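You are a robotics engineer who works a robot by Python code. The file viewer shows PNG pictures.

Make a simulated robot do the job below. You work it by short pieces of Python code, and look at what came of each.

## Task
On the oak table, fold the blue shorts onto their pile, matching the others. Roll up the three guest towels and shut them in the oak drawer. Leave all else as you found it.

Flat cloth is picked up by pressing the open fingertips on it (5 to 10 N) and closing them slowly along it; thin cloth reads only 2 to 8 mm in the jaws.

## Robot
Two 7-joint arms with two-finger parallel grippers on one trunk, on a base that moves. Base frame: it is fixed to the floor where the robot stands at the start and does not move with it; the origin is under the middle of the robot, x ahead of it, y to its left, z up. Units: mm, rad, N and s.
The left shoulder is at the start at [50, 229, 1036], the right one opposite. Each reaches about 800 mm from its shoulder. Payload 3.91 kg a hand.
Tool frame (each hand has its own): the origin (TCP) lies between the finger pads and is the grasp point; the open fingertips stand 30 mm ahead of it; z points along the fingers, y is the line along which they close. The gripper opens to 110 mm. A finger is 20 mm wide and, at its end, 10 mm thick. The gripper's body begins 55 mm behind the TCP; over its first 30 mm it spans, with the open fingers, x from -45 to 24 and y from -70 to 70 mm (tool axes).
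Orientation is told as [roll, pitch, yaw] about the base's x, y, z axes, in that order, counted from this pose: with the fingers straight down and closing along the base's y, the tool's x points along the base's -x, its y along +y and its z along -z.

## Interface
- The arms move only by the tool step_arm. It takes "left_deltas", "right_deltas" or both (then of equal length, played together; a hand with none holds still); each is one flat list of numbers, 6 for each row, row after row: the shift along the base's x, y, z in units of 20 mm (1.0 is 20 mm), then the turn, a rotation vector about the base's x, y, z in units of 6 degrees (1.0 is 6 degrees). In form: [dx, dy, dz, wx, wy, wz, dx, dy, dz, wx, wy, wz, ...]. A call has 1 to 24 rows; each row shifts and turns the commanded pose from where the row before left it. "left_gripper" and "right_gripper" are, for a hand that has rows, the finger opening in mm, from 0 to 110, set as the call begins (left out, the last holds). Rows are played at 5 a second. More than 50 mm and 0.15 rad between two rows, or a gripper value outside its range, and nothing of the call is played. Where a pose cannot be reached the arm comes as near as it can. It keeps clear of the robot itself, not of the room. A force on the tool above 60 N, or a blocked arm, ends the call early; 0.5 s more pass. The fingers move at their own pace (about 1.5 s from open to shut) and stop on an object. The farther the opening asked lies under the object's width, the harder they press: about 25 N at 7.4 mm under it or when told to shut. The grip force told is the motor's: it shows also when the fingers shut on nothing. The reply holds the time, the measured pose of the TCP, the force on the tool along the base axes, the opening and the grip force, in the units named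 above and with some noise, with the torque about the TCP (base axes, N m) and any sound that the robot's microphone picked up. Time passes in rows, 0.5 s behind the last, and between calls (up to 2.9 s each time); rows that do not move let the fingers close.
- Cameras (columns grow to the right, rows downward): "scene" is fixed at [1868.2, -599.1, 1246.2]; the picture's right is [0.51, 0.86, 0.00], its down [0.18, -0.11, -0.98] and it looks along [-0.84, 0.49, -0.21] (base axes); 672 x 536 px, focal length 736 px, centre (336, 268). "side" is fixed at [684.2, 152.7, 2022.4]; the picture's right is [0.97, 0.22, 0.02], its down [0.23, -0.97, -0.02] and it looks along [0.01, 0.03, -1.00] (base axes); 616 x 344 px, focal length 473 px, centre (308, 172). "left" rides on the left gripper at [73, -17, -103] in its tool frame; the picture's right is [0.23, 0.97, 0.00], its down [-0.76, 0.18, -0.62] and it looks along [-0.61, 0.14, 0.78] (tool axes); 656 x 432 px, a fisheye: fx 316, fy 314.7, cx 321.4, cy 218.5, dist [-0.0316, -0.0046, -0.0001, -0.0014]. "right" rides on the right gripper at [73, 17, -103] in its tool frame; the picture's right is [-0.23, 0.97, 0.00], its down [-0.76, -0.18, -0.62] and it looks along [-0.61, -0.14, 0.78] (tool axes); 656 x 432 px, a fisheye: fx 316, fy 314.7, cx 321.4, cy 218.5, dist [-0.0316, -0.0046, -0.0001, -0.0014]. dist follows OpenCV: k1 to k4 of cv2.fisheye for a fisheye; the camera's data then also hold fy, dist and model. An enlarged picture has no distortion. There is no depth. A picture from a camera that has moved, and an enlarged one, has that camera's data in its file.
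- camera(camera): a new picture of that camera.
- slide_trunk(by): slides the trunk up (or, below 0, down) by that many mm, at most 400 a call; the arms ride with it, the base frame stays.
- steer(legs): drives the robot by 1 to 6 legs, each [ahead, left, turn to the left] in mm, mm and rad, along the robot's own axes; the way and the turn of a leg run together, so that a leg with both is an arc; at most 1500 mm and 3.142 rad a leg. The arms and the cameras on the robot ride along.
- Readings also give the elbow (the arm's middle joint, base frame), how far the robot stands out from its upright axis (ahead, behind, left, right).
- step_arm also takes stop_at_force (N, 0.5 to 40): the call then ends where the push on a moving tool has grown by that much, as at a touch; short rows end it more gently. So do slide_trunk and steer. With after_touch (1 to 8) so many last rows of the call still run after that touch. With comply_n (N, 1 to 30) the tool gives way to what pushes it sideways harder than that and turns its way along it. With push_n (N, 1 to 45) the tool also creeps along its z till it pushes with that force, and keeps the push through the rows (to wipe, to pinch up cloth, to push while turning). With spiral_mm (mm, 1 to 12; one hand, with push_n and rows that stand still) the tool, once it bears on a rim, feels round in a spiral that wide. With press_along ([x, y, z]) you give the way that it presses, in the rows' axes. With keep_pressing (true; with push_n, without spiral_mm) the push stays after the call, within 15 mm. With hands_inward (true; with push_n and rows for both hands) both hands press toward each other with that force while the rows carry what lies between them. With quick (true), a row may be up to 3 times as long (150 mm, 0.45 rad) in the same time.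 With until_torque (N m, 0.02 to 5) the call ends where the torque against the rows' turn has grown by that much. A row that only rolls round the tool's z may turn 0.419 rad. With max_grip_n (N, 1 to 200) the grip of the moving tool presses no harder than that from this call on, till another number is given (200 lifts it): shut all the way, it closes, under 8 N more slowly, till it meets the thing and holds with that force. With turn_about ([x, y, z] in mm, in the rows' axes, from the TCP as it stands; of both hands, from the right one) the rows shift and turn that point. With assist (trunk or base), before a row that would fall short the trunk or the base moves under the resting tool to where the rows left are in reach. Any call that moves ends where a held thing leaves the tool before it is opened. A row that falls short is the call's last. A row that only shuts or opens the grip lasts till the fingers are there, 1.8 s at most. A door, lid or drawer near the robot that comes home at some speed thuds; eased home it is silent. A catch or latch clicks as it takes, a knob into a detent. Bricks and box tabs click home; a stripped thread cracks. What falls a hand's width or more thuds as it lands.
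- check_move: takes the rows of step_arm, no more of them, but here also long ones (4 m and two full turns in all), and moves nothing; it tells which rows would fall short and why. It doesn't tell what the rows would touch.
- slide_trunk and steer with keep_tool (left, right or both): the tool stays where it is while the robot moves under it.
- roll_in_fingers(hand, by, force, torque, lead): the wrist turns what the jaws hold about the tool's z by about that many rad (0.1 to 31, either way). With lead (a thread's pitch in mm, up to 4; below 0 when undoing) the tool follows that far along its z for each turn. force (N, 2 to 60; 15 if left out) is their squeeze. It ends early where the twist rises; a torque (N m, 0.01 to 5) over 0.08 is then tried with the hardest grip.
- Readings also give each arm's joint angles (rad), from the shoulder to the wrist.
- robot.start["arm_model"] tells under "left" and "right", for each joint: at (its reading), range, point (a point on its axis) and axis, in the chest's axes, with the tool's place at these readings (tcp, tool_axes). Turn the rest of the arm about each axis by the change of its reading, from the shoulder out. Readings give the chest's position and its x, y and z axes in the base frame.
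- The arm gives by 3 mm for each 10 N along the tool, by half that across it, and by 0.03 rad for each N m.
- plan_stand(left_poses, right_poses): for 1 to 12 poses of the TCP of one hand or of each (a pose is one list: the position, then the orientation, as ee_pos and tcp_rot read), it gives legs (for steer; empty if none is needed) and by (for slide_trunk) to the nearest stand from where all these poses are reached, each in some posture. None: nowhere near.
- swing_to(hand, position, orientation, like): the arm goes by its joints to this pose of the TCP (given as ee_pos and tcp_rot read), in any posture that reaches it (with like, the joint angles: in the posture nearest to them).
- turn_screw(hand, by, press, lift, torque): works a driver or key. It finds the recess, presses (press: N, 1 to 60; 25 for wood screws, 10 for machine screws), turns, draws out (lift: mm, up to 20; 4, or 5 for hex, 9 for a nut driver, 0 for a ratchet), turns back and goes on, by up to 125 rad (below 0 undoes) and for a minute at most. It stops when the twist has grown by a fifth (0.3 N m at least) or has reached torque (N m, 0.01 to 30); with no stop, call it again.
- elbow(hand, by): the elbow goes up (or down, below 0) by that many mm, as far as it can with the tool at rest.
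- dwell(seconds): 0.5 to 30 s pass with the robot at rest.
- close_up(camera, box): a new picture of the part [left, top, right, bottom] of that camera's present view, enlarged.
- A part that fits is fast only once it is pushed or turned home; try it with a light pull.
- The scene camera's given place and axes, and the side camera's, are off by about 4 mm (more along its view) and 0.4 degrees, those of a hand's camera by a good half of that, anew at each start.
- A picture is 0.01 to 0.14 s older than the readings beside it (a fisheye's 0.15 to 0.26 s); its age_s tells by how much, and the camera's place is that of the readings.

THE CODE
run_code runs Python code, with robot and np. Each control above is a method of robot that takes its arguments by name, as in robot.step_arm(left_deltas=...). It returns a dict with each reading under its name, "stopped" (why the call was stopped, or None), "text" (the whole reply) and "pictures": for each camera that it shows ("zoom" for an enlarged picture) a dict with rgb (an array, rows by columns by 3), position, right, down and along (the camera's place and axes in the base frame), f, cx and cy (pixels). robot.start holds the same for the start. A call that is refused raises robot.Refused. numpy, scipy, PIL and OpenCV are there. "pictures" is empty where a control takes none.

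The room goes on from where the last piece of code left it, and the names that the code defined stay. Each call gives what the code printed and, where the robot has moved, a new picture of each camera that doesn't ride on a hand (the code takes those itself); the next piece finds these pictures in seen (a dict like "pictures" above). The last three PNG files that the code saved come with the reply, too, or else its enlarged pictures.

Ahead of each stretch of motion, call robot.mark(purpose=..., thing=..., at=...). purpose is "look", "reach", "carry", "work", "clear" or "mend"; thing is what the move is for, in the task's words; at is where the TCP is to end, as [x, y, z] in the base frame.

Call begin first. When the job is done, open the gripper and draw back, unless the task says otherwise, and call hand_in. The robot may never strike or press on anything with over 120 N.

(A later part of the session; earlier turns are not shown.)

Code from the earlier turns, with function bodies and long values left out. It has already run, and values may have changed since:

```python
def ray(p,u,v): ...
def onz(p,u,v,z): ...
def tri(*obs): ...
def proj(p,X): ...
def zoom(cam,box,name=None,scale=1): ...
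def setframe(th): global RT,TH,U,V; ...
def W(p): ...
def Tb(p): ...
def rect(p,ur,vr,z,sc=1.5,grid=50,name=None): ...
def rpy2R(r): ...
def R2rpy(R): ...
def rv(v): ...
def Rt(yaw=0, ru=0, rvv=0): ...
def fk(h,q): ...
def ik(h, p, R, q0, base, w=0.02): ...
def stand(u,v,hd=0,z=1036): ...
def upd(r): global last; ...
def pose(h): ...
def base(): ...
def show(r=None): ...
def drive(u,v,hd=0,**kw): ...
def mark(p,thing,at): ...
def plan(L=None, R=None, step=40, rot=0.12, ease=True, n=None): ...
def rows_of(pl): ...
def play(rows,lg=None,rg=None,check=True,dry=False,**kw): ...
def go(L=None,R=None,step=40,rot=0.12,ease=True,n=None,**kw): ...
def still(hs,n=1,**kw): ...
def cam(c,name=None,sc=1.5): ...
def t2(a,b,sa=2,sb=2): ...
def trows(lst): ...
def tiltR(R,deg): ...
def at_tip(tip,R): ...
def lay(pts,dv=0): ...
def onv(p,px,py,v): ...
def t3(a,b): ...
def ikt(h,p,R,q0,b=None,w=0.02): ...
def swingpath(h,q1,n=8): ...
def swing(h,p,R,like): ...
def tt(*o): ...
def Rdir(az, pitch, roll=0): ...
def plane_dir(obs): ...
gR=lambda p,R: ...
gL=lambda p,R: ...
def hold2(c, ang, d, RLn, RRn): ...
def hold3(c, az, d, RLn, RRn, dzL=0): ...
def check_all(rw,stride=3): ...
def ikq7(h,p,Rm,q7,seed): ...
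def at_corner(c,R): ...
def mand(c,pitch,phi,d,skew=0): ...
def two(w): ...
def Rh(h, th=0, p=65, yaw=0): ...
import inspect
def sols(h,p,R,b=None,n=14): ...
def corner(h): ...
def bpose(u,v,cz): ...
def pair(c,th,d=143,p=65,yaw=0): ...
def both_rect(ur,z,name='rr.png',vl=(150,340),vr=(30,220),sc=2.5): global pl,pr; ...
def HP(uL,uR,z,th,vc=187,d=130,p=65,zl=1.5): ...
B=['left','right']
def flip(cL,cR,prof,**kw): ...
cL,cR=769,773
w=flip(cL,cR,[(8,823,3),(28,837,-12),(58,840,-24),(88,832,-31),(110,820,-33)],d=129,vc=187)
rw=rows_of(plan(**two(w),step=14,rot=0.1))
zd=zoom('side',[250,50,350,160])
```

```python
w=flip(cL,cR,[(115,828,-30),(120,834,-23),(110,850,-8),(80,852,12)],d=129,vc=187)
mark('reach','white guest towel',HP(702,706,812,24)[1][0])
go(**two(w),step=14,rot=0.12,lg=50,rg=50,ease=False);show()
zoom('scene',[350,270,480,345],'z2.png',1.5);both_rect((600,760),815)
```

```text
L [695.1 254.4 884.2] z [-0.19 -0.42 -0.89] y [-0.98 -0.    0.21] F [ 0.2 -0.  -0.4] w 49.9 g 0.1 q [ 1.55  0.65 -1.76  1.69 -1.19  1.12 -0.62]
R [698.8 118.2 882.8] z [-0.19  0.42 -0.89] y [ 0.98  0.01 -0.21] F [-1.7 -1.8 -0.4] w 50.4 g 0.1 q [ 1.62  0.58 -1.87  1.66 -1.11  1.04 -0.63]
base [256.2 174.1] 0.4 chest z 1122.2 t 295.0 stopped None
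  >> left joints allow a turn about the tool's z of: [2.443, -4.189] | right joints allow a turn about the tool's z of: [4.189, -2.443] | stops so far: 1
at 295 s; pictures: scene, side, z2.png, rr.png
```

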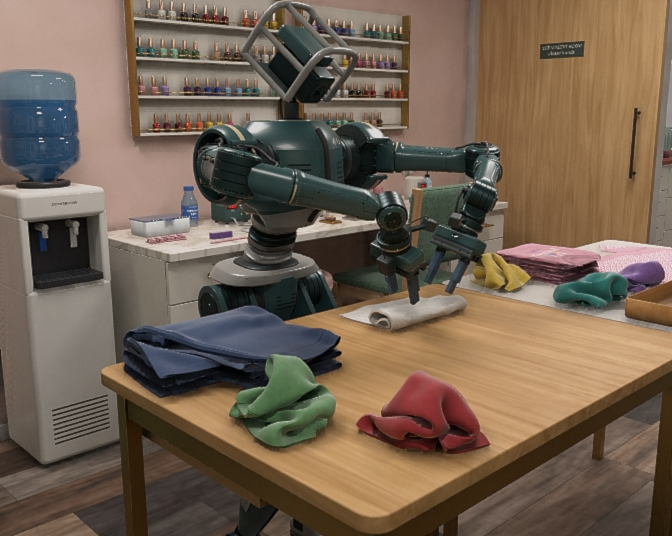

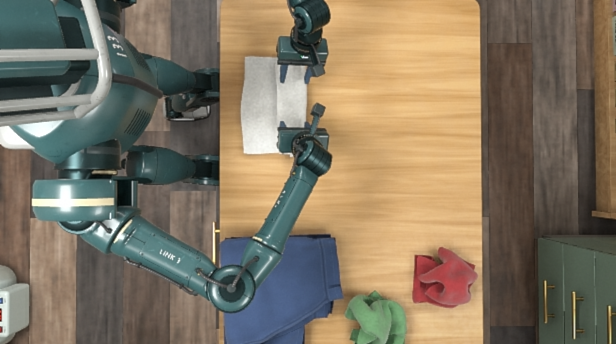

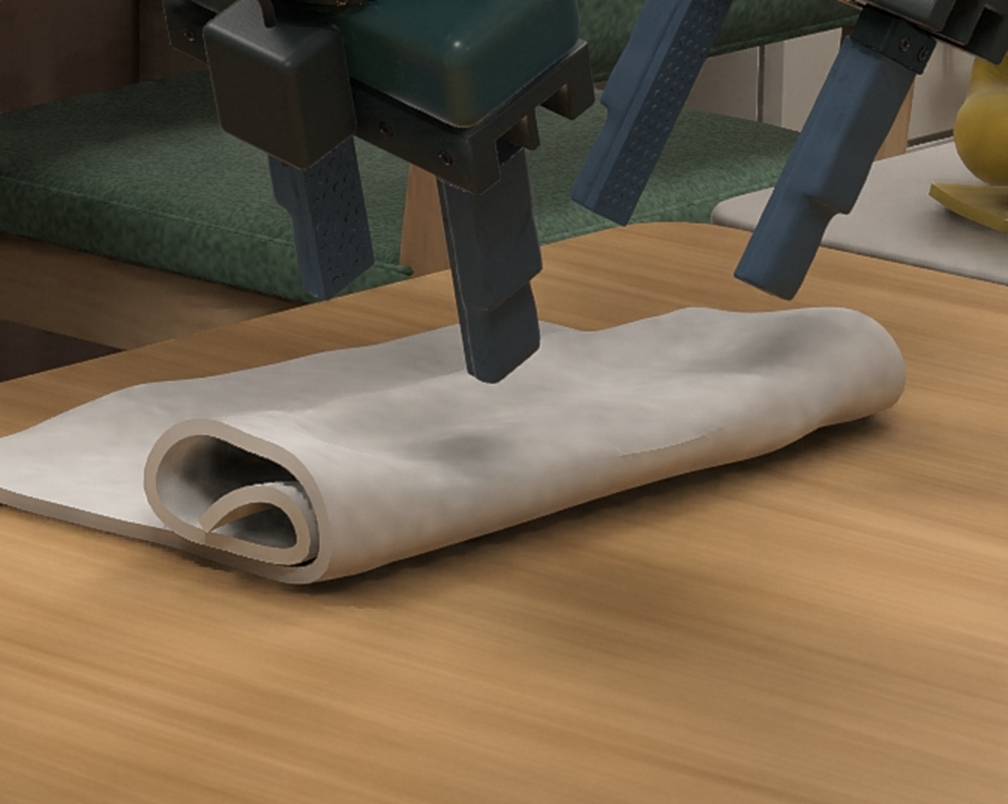

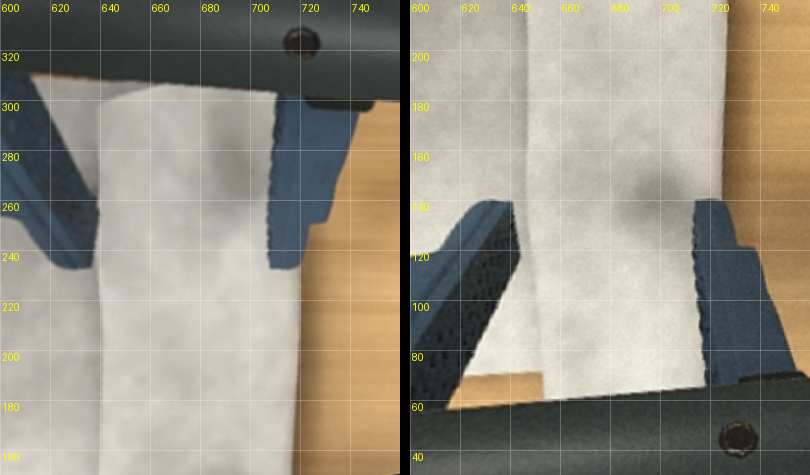

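```python
cL,cR=707,713
w=[HP(cL,cR,832,21),HP(cL,cR,811,22)]
mark('work','white guest towel',w[-1][1][0])
go(**two(w),step=16,rot=0.11,lg=44,rg=44)
still(B,2,push_n=3,press_along=[0,0,-1])
still(B,4,lg=0,rg=0,push_n=3,press_along=[0,0,-1]);show();print(corner('left'),corner('right'))
zoom('scene',[350,270,480,345],'z2.png',1.5);both_rect((600,760),812)
```

```text
L [719.  255.6 840.7] z [-0.34 -0.43 -0.84] y [-0.93  0.    0.37] F [-0.4 -0.2  2.9] w 7.4 g 16.5 q [ 1.42  0.53 -1.73  1.37 -1.05  1.25 -0.8 ]
R [725.7 118.7 837.1] z [-0.34  0.42 -0.84] y [ 0.93 -0.   -0.37] F [-1.5 -1.1  2.6] w 4.6 g 25.1 q [ 1.48  0.45 -1.84  1.32 -0.98  1.19 -0.8 ]
base [256.2 174.1] 0.4 chest z 1122.2 t 299.4 stopped None
  >> left joints allow a turn about the tool's z of: [2.269, -4.189] | right joints allow a turn about the tool's z of: [4.189, -2.269] | stops so far: 1
[707.32 251.73 811.58] [714.01 122.28 807.93]
at 299 s; pictures: scene, side, z2.png, rr.png
```

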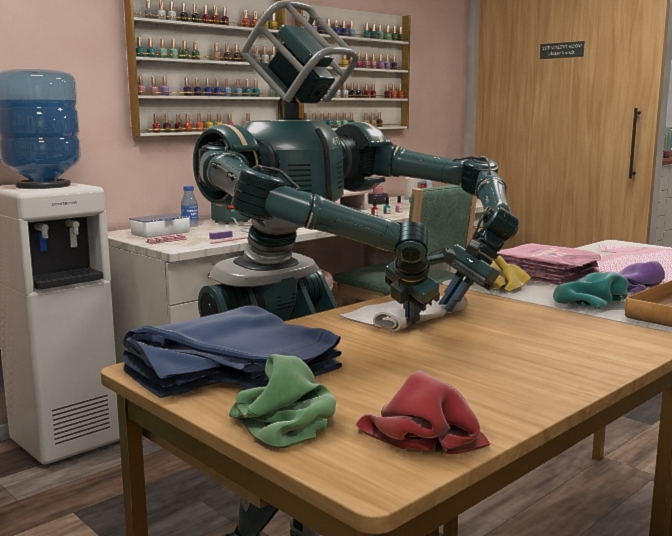

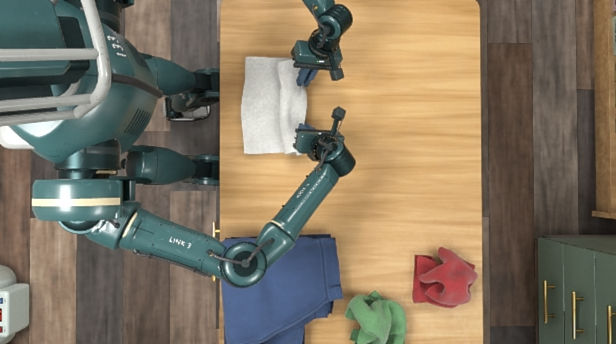

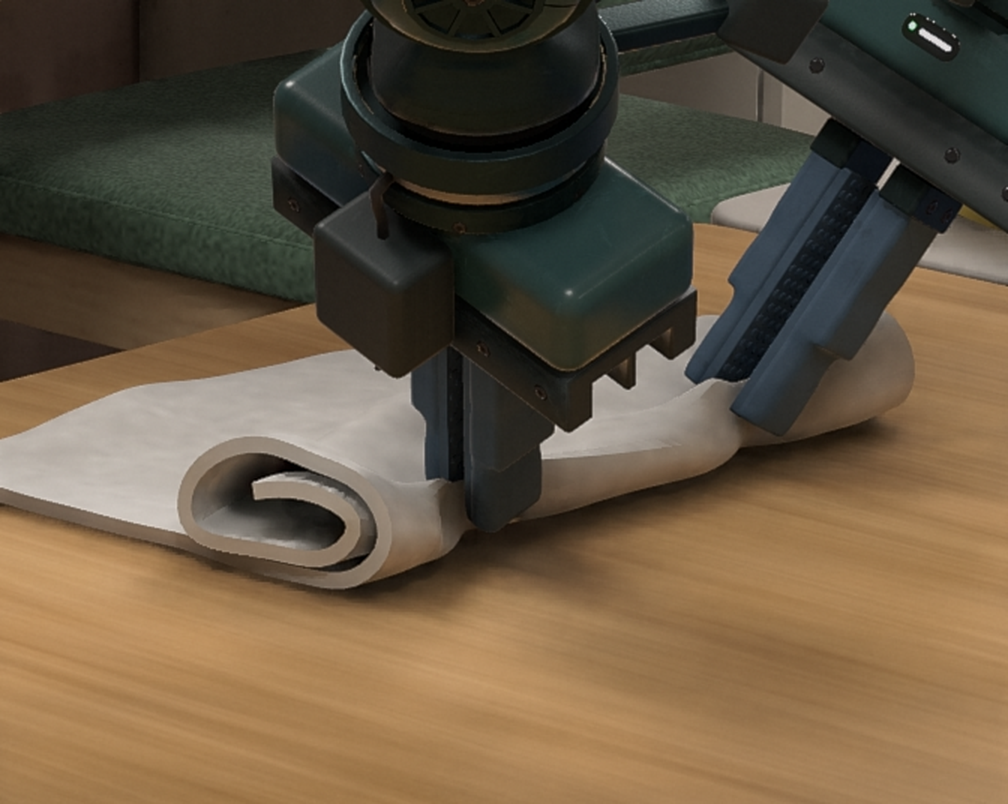

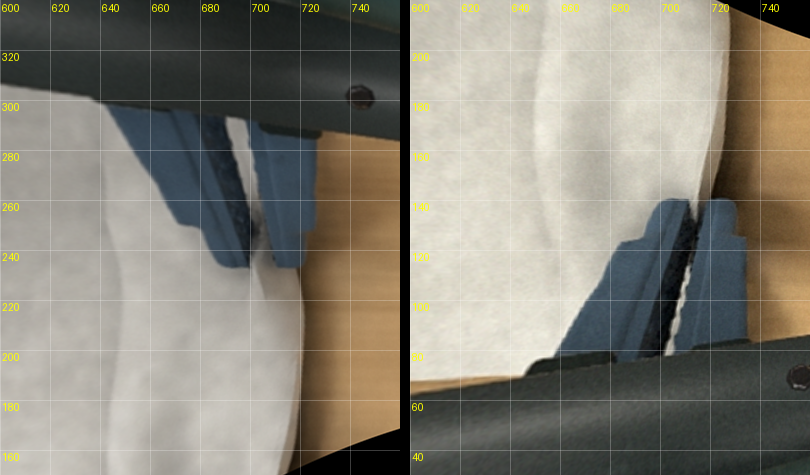

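```python
w=flip(cL,cR,[(10,821,10),(30,828,-4),(65,830,-15),(100,828,-20),(132,822,-22)],d=129,vc=187)
rw=rows_of(plan(**two(w),step=14,rot=0.1));print(check_all(rw))
play(rw);show()
zoom('scene',[320,265,460,345],'z2.png',1.5);zd=zoom('side',[220,50,320,160]);rect(zd,(510,710),(40,340),812,3.2,20,'z1.png');
```

```text
(1, 'every row is in reach')
L [563.6 255.2 851.1] z [ 0.34 -0.42 -0.84] y [-0.93 -0.   -0.37] F [ 1.  -0.5  0.3] w 6.2 g 13.3 q [ 1.4   0.86 -1.92  2.49 -2.5   1.01  0.22]
R [569.1 118.6 849.6] z [ 0.34  0.42 -0.84] y [ 0.93 -0.    0.37] F [0.4 0.  0.1] w 4.1 g 25.1 q [ 1.54  0.72 -2.06  2.45 -2.53  0.97  0.4 ]
base [256.3 174. ] 0.4 chest z 1120.7 t 302.6 stopped None
  >> left joints allow a turn about the tool's z of: [3.84, -4.189] | right joints allow a turn about the tool's z of: [4.014, -4.014] | stops so far: 1
at 303 s; pictures: scene, side, z2.png, z1.png
```

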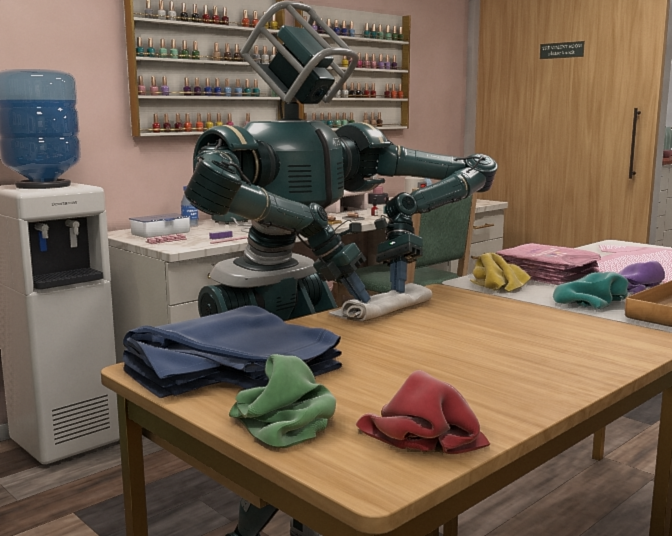

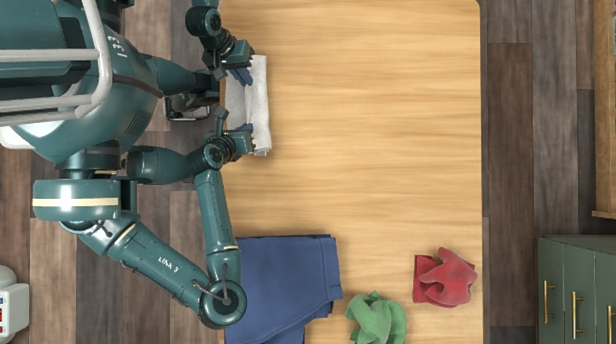

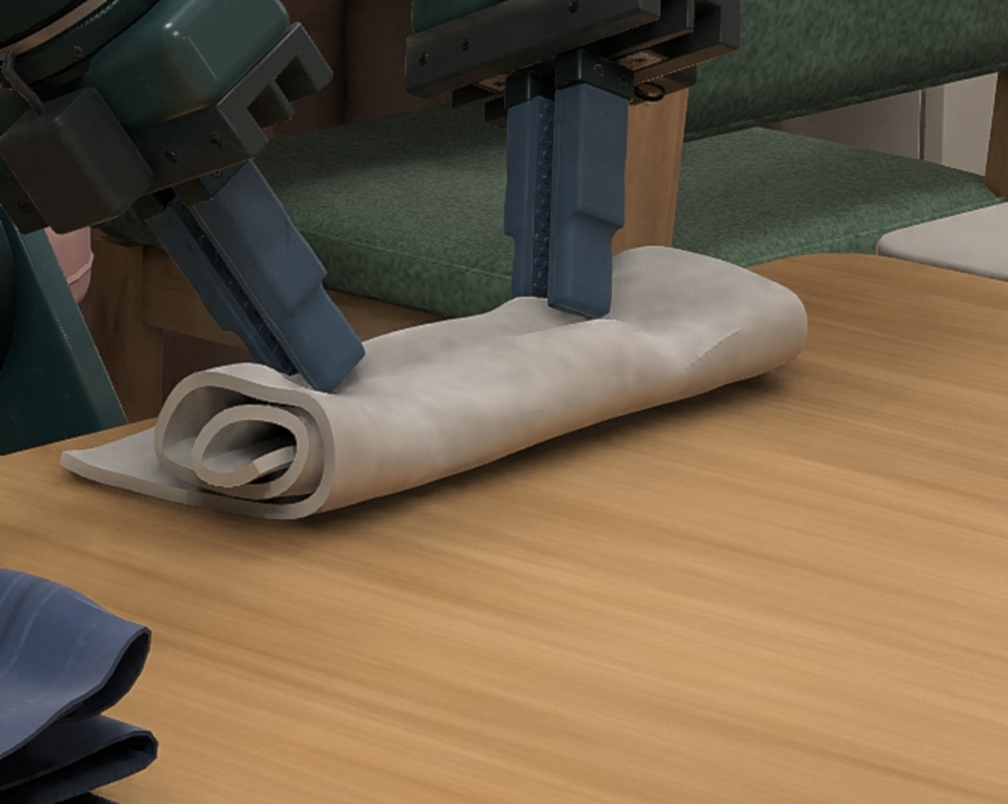

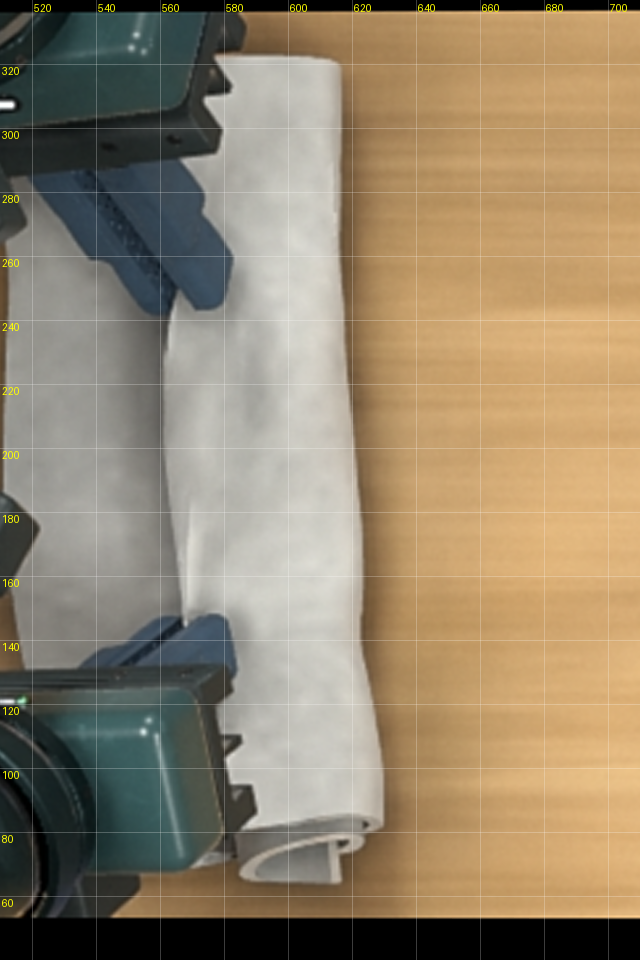

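```python
w=flip(cL,cR,[(136,828,-20),(139,836,-15),(132,854,-4),(105,858,12)],d=129,vc=187)
mark('reach','white guest towel',HP(612,618,812,22)[1][0])
go(**two(w),step=14,rot=0.12,lg=44,rg=44,ease=False);show()
zoom('scene',[320,265,460,345],'z2.png',1.5);both_rect((500,680),815)
```

```text
L [608.  255.9 889.9] z [-0.19 -0.42 -0.89] y [-0.98 -0.    0.21] F [ 0.5  0.2 -0.5] w 44.2 g 0.1 q [ 1.59  0.78 -1.81  2.05 -1.3   1.02 -0.39]
R [614.1 119.  888.9] z [-0.19  0.41 -0.89] y [ 0.98  0.   -0.21] F [-2.1 -1.6  0. ] w 44.2 g 0.1 q [ 1.7   0.68 -1.94  2.01 -1.24  0.92 -0.37]
base [256.2 174.1] 0.4 chest z 1121.8 t 304.3 stopped None
  >> left joints allow a turn about the tool's z of: [2.618, -3.84] | right joints allow a turn about the tool's z of: [3.84, -2.618] | stops so far: 1
at 304 s; pictures: scene, side, z2.png, rr.png
```

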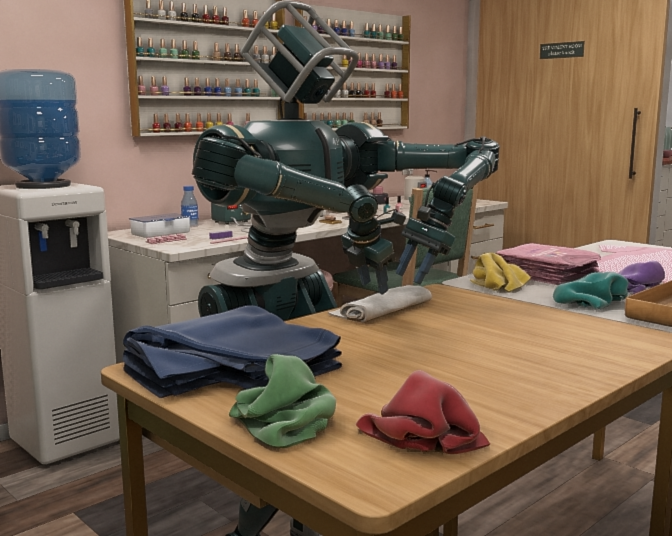

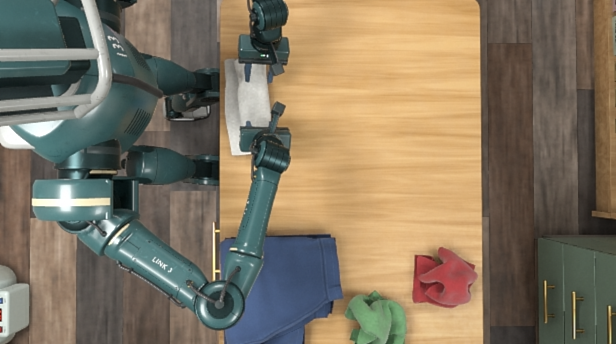

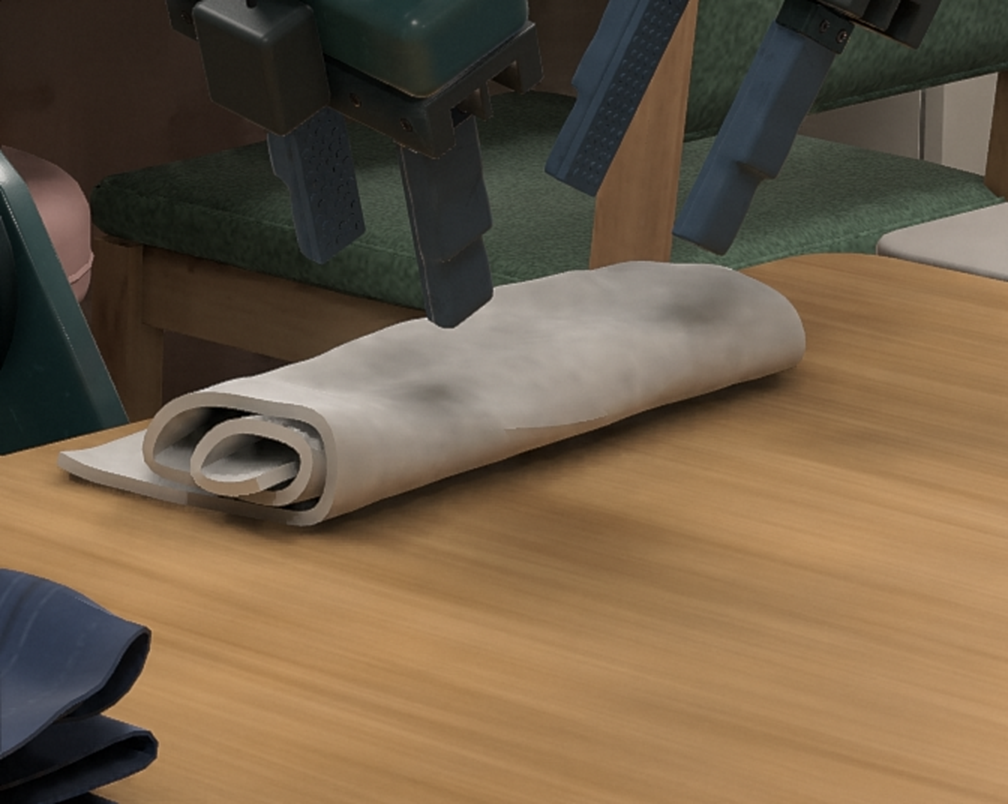

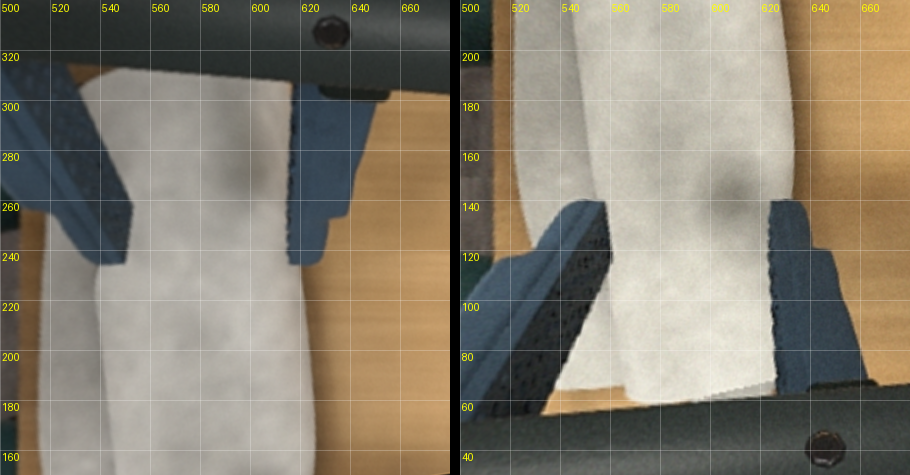

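```python
cL,cR=608,621
w=[HP(cL,cR,836,21),HP(cL,cR,811,22)]
mark('reach','white guest towel',w[-1][1][0])
go(**two(w),step=16,rot=0.11)
still(B,2,push_n=3,press_along=[0,0,-1])
still(B,4,lg=0,rg=0,push_n=3,press_along=[0,0,-1]);show();print(corner('left'),corner('right'))
zoom('scene',[320,265,460,345],'z2.png',1.5)
ps=cam('side');rect(ps,(470,900),(-260,360),803,1.6,50,'rr.png');
```

```text
L [619.9 254.9 840.7] z [-0.34 -0.43 -0.84] y [-0.93  0.    0.38] F [ 1.  -0.5  3.7] w 8.5 g 20.6 q [ 1.45  0.7  -1.81  1.83 -1.17  1.07 -0.55]
R [632.4 119.  842.8] z [-0.34  0.43 -0.84] y [ 0.93  0.   -0.38] F [-3.7 -0.7  3.5] w 9.9 g 24.5 q [ 1.53  0.62 -1.91  1.77 -1.08  1.   -0.57]
base [256.2 174.1] 0.4 chest z 1121.7 t 308.3 stopped None
  >> left joints allow a turn about the tool's z of: [2.443, -4.014] | right joints allow a turn about the tool's z of: [4.014, -2.443] | stops so far: 1
[608.12 251.17 811.6 ] [620.63 122.86 813.72]
at 308 s; pictures: scene, side, z2.png, rr.png
```

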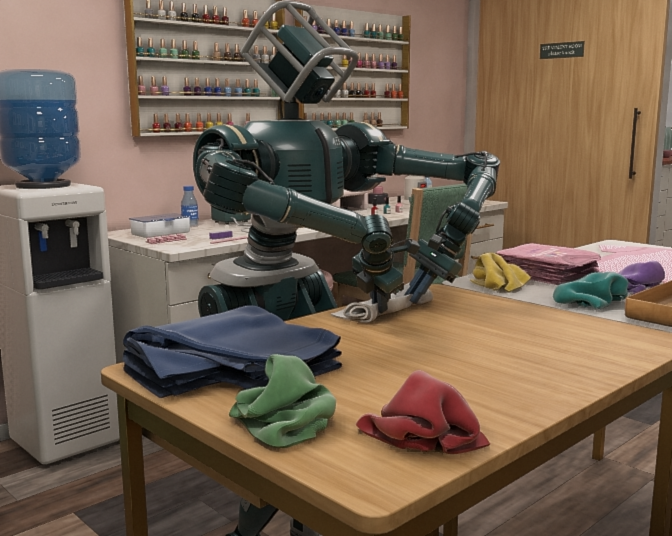

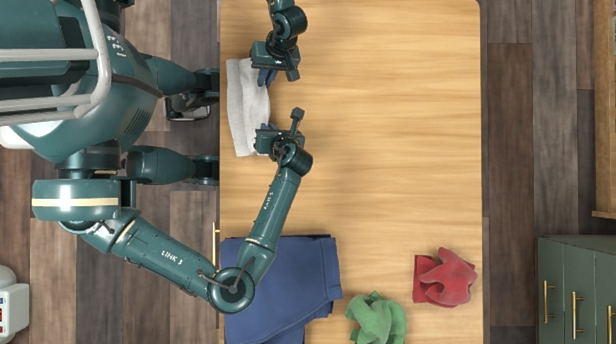

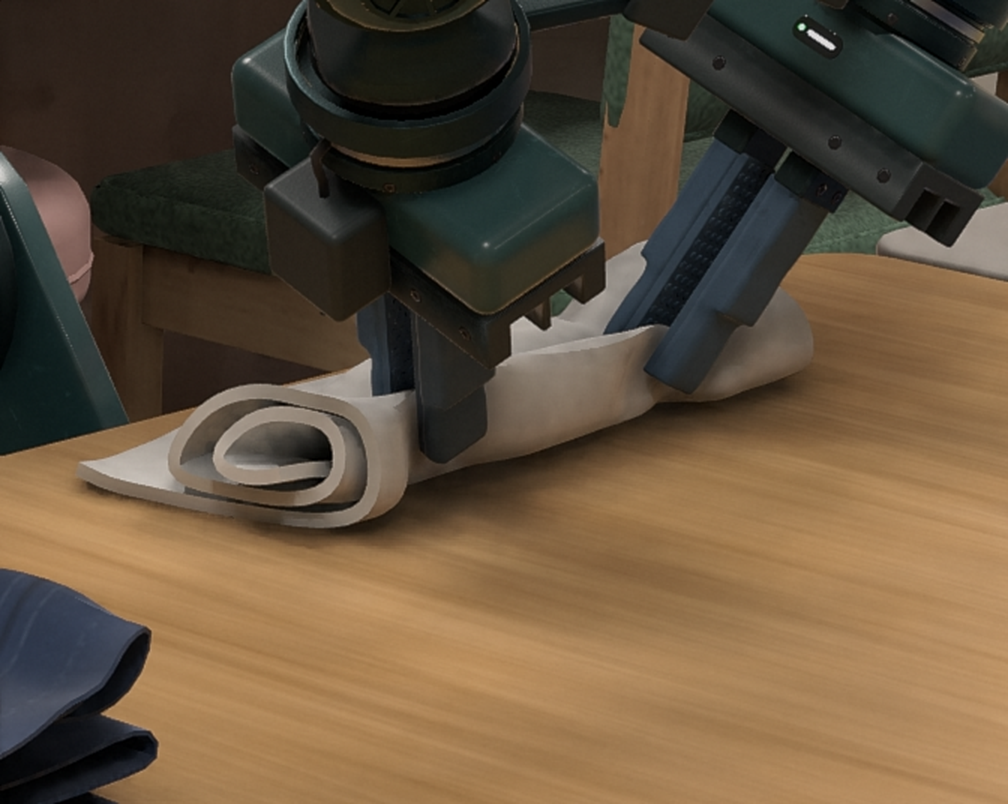

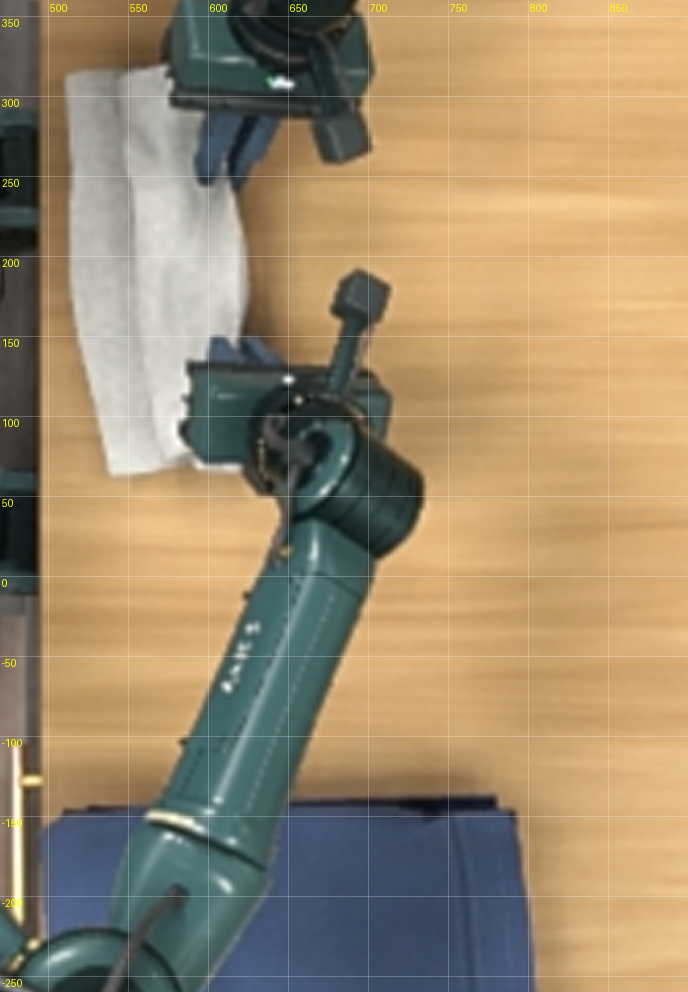

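```python
cL,cR=700,705;VC=22
w=[HP(625,635,818,19,vc=175,d=129),HP(690,696,818,16,vc=50,d=129),HP(cL,cR,819,14,vc=VC,d=129)]+flip(cL,cR,[(10,826,6),(30,833,-4),(65,835,-13),(100,831,-18),(130,824,-20)],d=129,vc=VC)
rw=rows_of(plan(**two(w),step=18,rot=0.1));print(len(rw['left']),check_all(rw))
mark('work','white guest towel',w[-1][1][0])
play(rw);show()
zoom('scene',[270,275,420,355],'z2.png',1.5);zd=zoom('side',[215,110,315,240]);rect(zd,(495,700),(-150,190),812,2.8,20,'z1.png');
```

```text
22 (1, 'every row is in reach')
L [559.   90.1 853.8] z [ 0.31 -0.42 -0.85] y [-0.94 -0.   -0.34] F [ 0.5 -0.1  0.1] w 7.4 g 18.3 q [ 1.61  0.12 -2.    2.16 -2.37  1.03  0.69]
R [565.7 -46.4 853.5] z [ 0.31  0.42 -0.85] y [ 0.94 -0.    0.34] F [ 0.5 -0.5  0.2] w 8.7 g 24.9 q [ 1.51  1.51 -2.01  2.48 -2.07  0.73 -0.56]
base [256.3 174. ] 0.4 chest z 1123.4 t 313.2 stopped None
  >> left joints allow a turn about the tool's z of: [2.269, -3.316] | right joints allow a turn about the tool's z of: [3.491, -2.443] | stops so far: 1
at 313 s; pictures: scene, side, z2.png, z1.png
```

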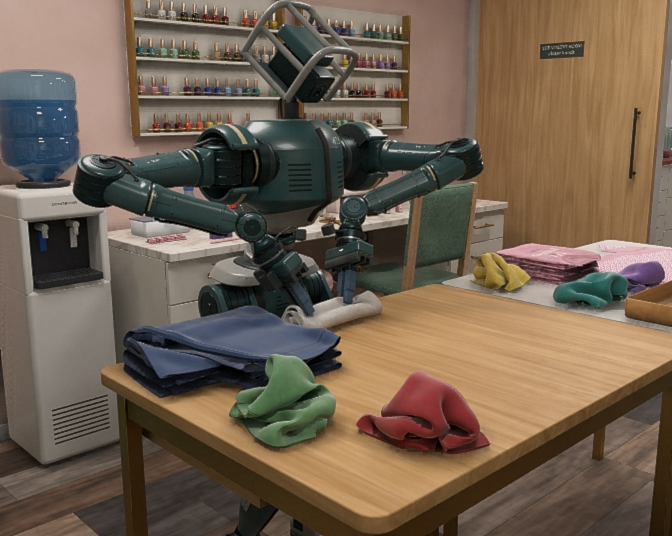

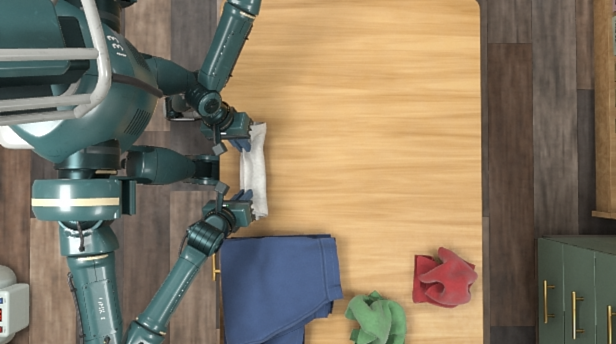

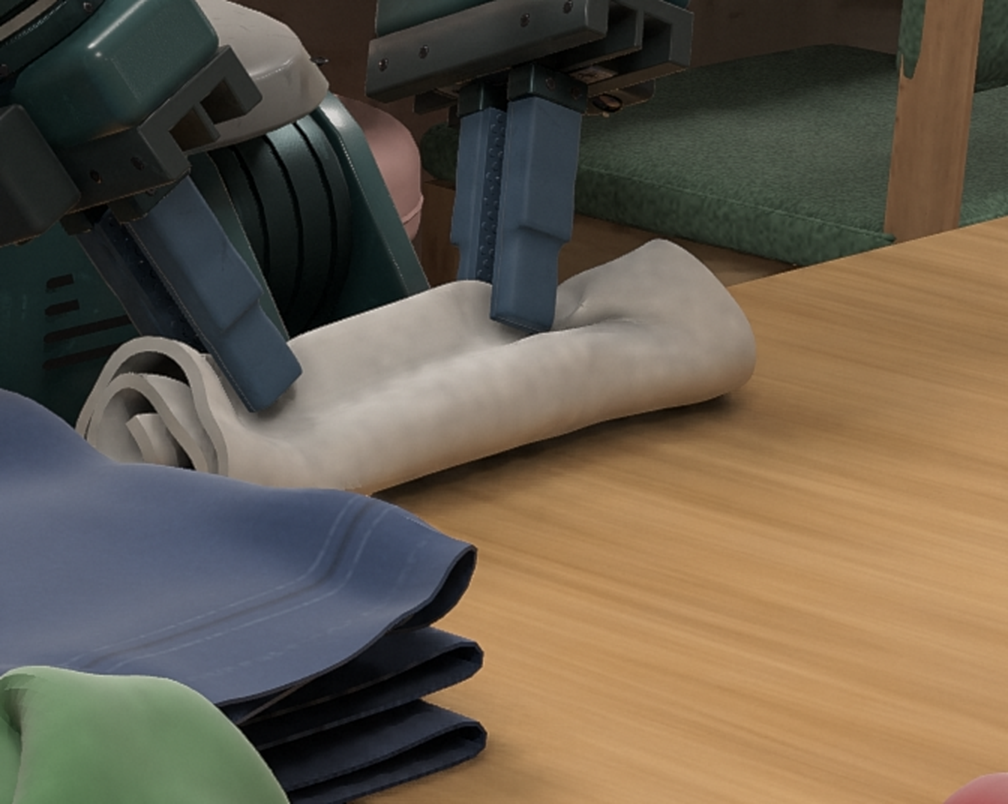

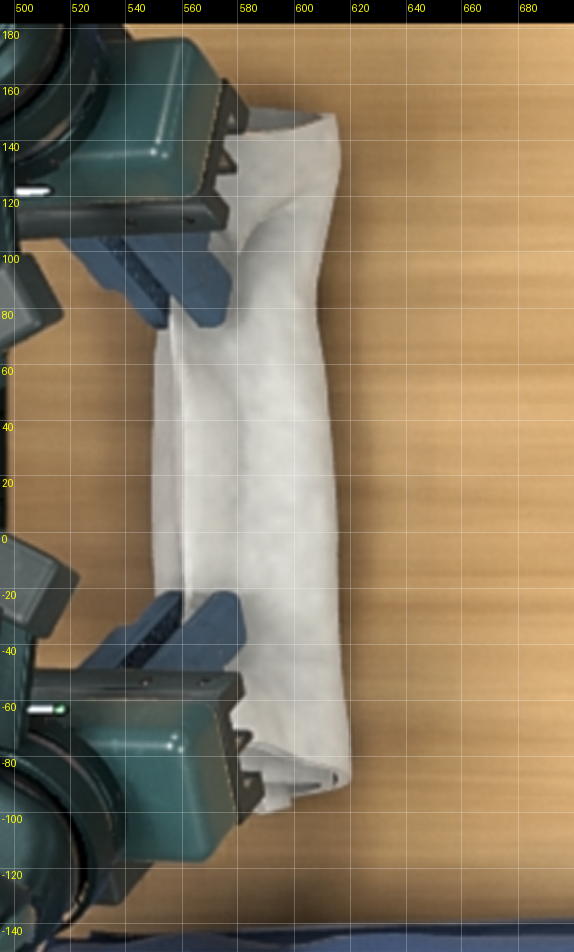

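```python
w=flip(cL,cR,[(134,829,-20),(137,838,-17),(128,875,-10),(100,915,-8)],d=129,vc=VC)
mark('clear','white guest towel',w[-1][1][0])
go(**two(w),step=18,rot=0.12,lg=48,rg=48,ease=False);show()
zoom('scene',[270,275,420,355],'z2.png',1.5);both_rect((500,680),815,vl=(-20,190),vr=(-140,70));pl=cam('left','l.png')
```

```text
L [595.6  90.1 947.7] z [ 0.13 -0.42 -0.9 ] y [-0.99  0.   -0.15] F [ 0.4  0.2 -0.8] w 47.4 g 0.2 q [ 1.81  0.24 -1.79  2.04 -1.69  0.93  0.26]
R [599.6 -46.8 945.5] z [ 0.13  0.43 -0.9 ] y [ 0.99 -0.    0.14] F [-0.8 -1.3 -0.6] w 47.8 g 0.1 q [ 1.72  1.4  -1.75  2.33 -1.4   1.1  -0.71]
base [256.2 174.1] 0.4 chest z 1121.0 t 314.9 stopped None
  >> left joints allow a turn about the tool's z of: [3.142, -2.793] | right joints allow a turn about the tool's z of: [3.665, -2.269] | stops so far: 1
at 315 s; pictures: scene, side, z2.png, rr.png, l.png
```

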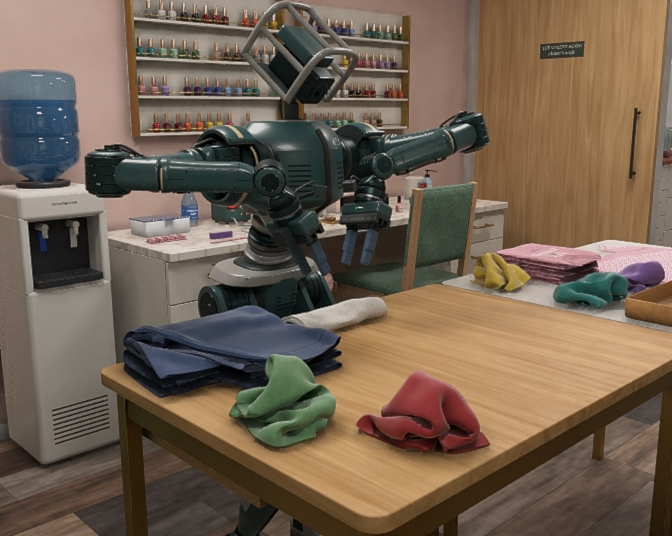

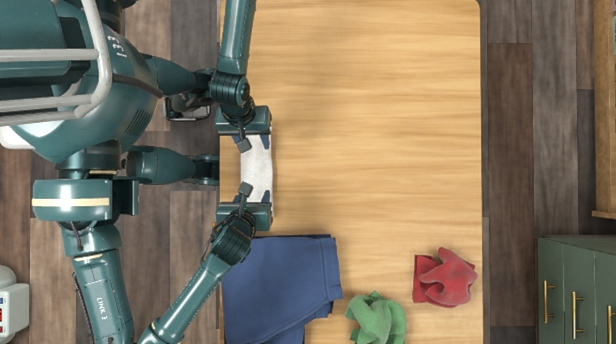

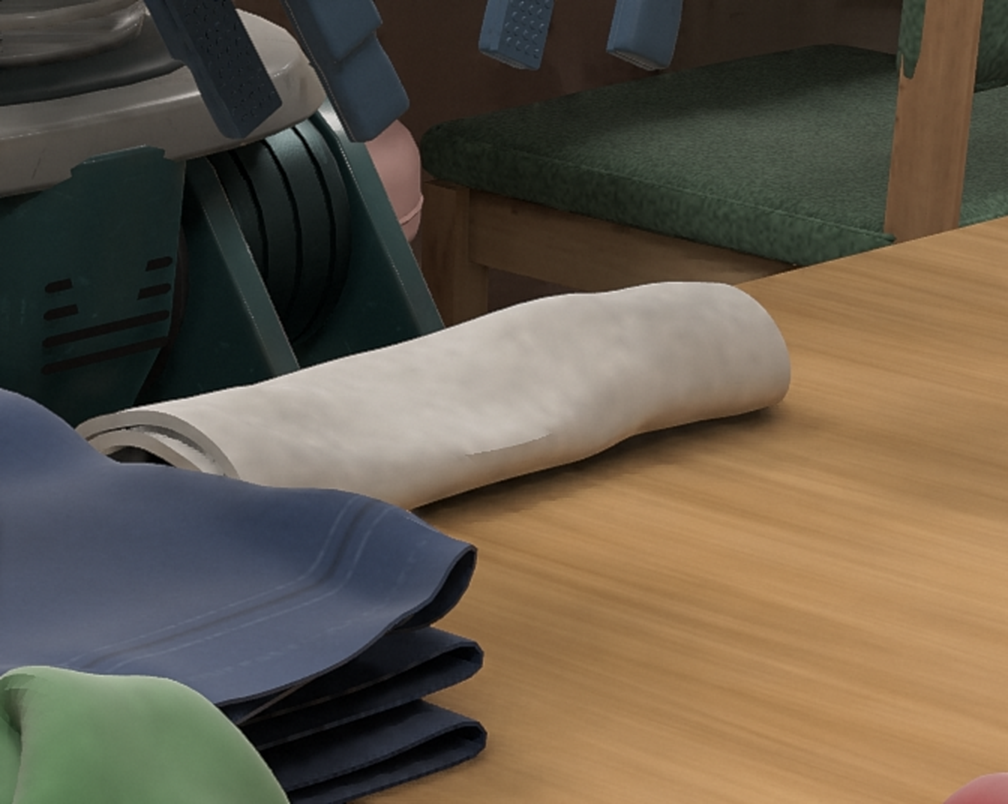

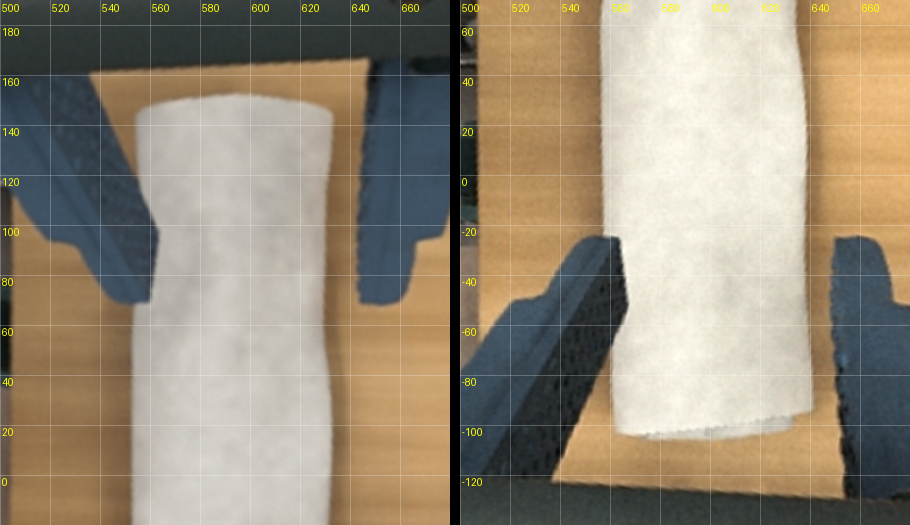

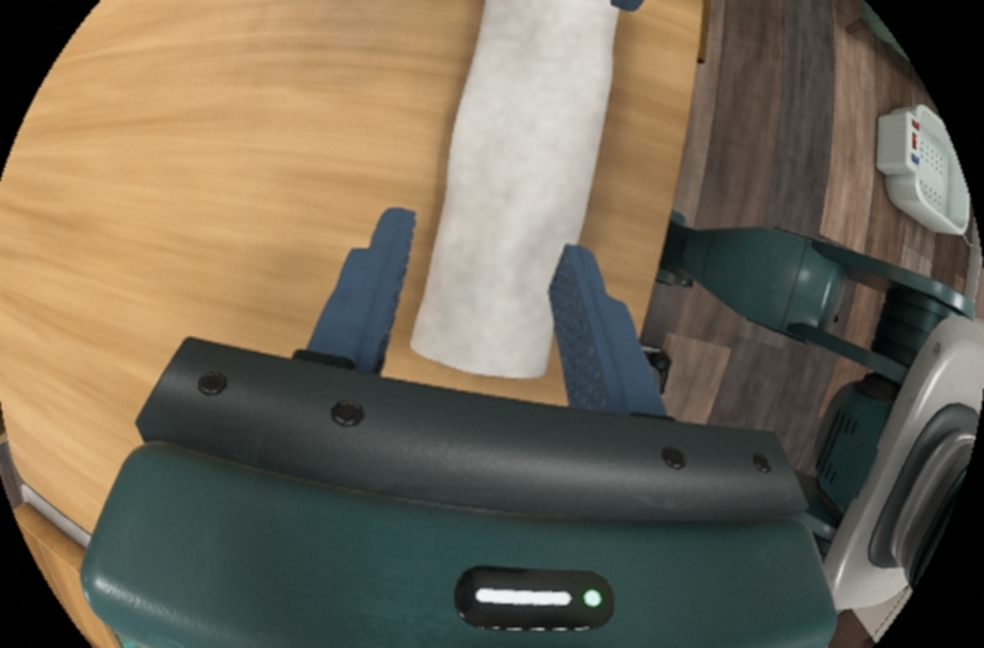

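```python
zs=zoom('scene',[215,345,350,455],'z2.png',1.5);zd=zoom('side',[325,270,425,344],'z1.png',1.6)
print(zs['rgb'].shape,zd['rgb'].shape)
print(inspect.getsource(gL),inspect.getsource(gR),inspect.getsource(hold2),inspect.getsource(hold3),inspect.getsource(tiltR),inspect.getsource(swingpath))
```

```text
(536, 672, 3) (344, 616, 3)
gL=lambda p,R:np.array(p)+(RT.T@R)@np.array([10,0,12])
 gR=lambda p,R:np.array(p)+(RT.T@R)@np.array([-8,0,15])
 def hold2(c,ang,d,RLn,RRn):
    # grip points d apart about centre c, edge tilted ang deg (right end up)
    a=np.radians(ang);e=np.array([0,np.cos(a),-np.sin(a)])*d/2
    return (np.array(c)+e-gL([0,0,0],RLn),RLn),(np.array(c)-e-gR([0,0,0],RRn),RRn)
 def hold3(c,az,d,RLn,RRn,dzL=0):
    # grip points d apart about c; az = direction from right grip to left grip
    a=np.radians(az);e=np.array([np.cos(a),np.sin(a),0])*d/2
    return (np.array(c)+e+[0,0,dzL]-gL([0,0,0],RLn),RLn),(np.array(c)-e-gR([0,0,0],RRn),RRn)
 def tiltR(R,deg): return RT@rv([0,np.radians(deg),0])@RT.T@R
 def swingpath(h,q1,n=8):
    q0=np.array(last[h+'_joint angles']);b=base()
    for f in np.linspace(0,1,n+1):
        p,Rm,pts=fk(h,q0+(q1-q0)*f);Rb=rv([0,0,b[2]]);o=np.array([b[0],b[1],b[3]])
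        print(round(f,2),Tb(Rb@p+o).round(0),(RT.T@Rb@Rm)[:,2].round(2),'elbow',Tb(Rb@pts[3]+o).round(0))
at 315 s; pictures: z2.png, z1.png
```

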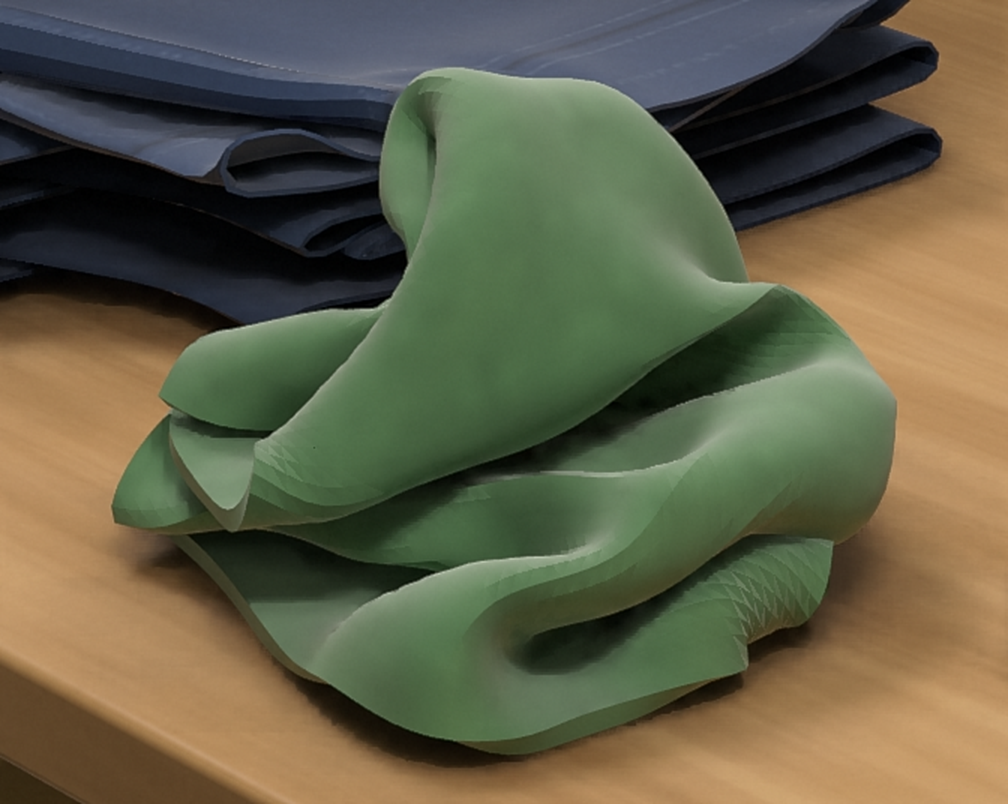

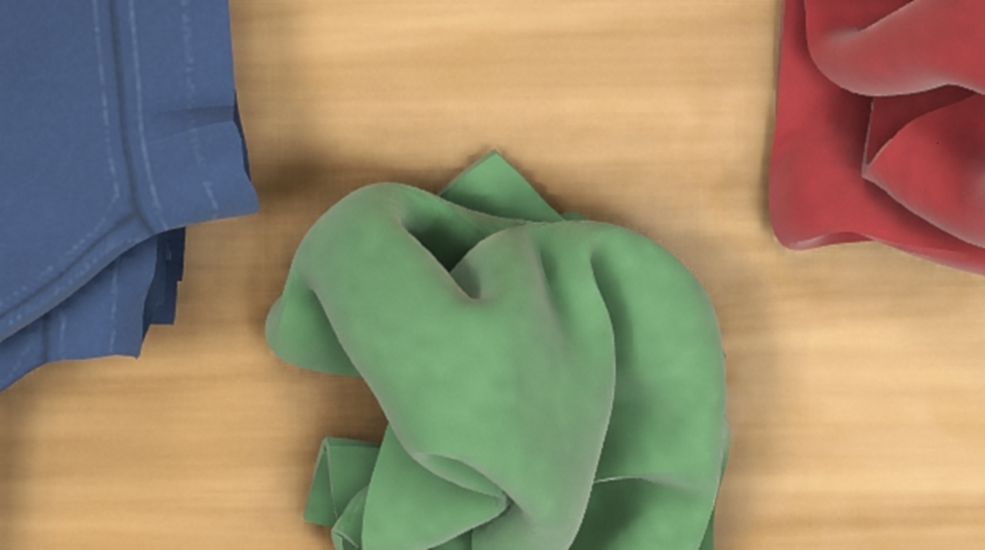

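```python
print('corner',Tb(onz(zd,495/1.6,151/1.6,801)).round(0),Tb(onz(zd,438/1.6,197/1.6,801)).round(0),Tb(onz(zd,563/1.6,220/1.6,801)).round(0))
pc=cam('scene')
for z in(800,850,900,950): print(z,Tb(onz(pc,416,197,z)).round(0),Tb(onz(pc,473,183,z)).round(0))
for z in(450,480): print('seat',z,Tb(onz(pc,335,277,z)).round(0),Tb(onz(pc,405,293,z)).round(0))
zoom('scene',[300,160,520,330],'z2.png',1.4);zoom('side',[0,0,300,150],'z1.png',1.6);pr=cam('right','r.png')
```

```text
corner [ 896. -283.  801.] [ 876. -299.  801.] [ 920. -307.  801.]
800 [-761. 1876.  800.] [-990. 2675.  800.]
850 [-487. 1553.  850.] [-691. 2262.  850.]
900 [-213. 1230.  900.] [-391. 1850.  900.]
950 [ 61. 907. 950.] [ -91. 1437.  950.]
seat 450 [-825. 1367.  450.] [-386. 1375.  450.]
seat 480 [-731. 1277.  480.] [-308. 1285.  480.]
at 315 s; pictures: z2.png, z1.png, r.png
```

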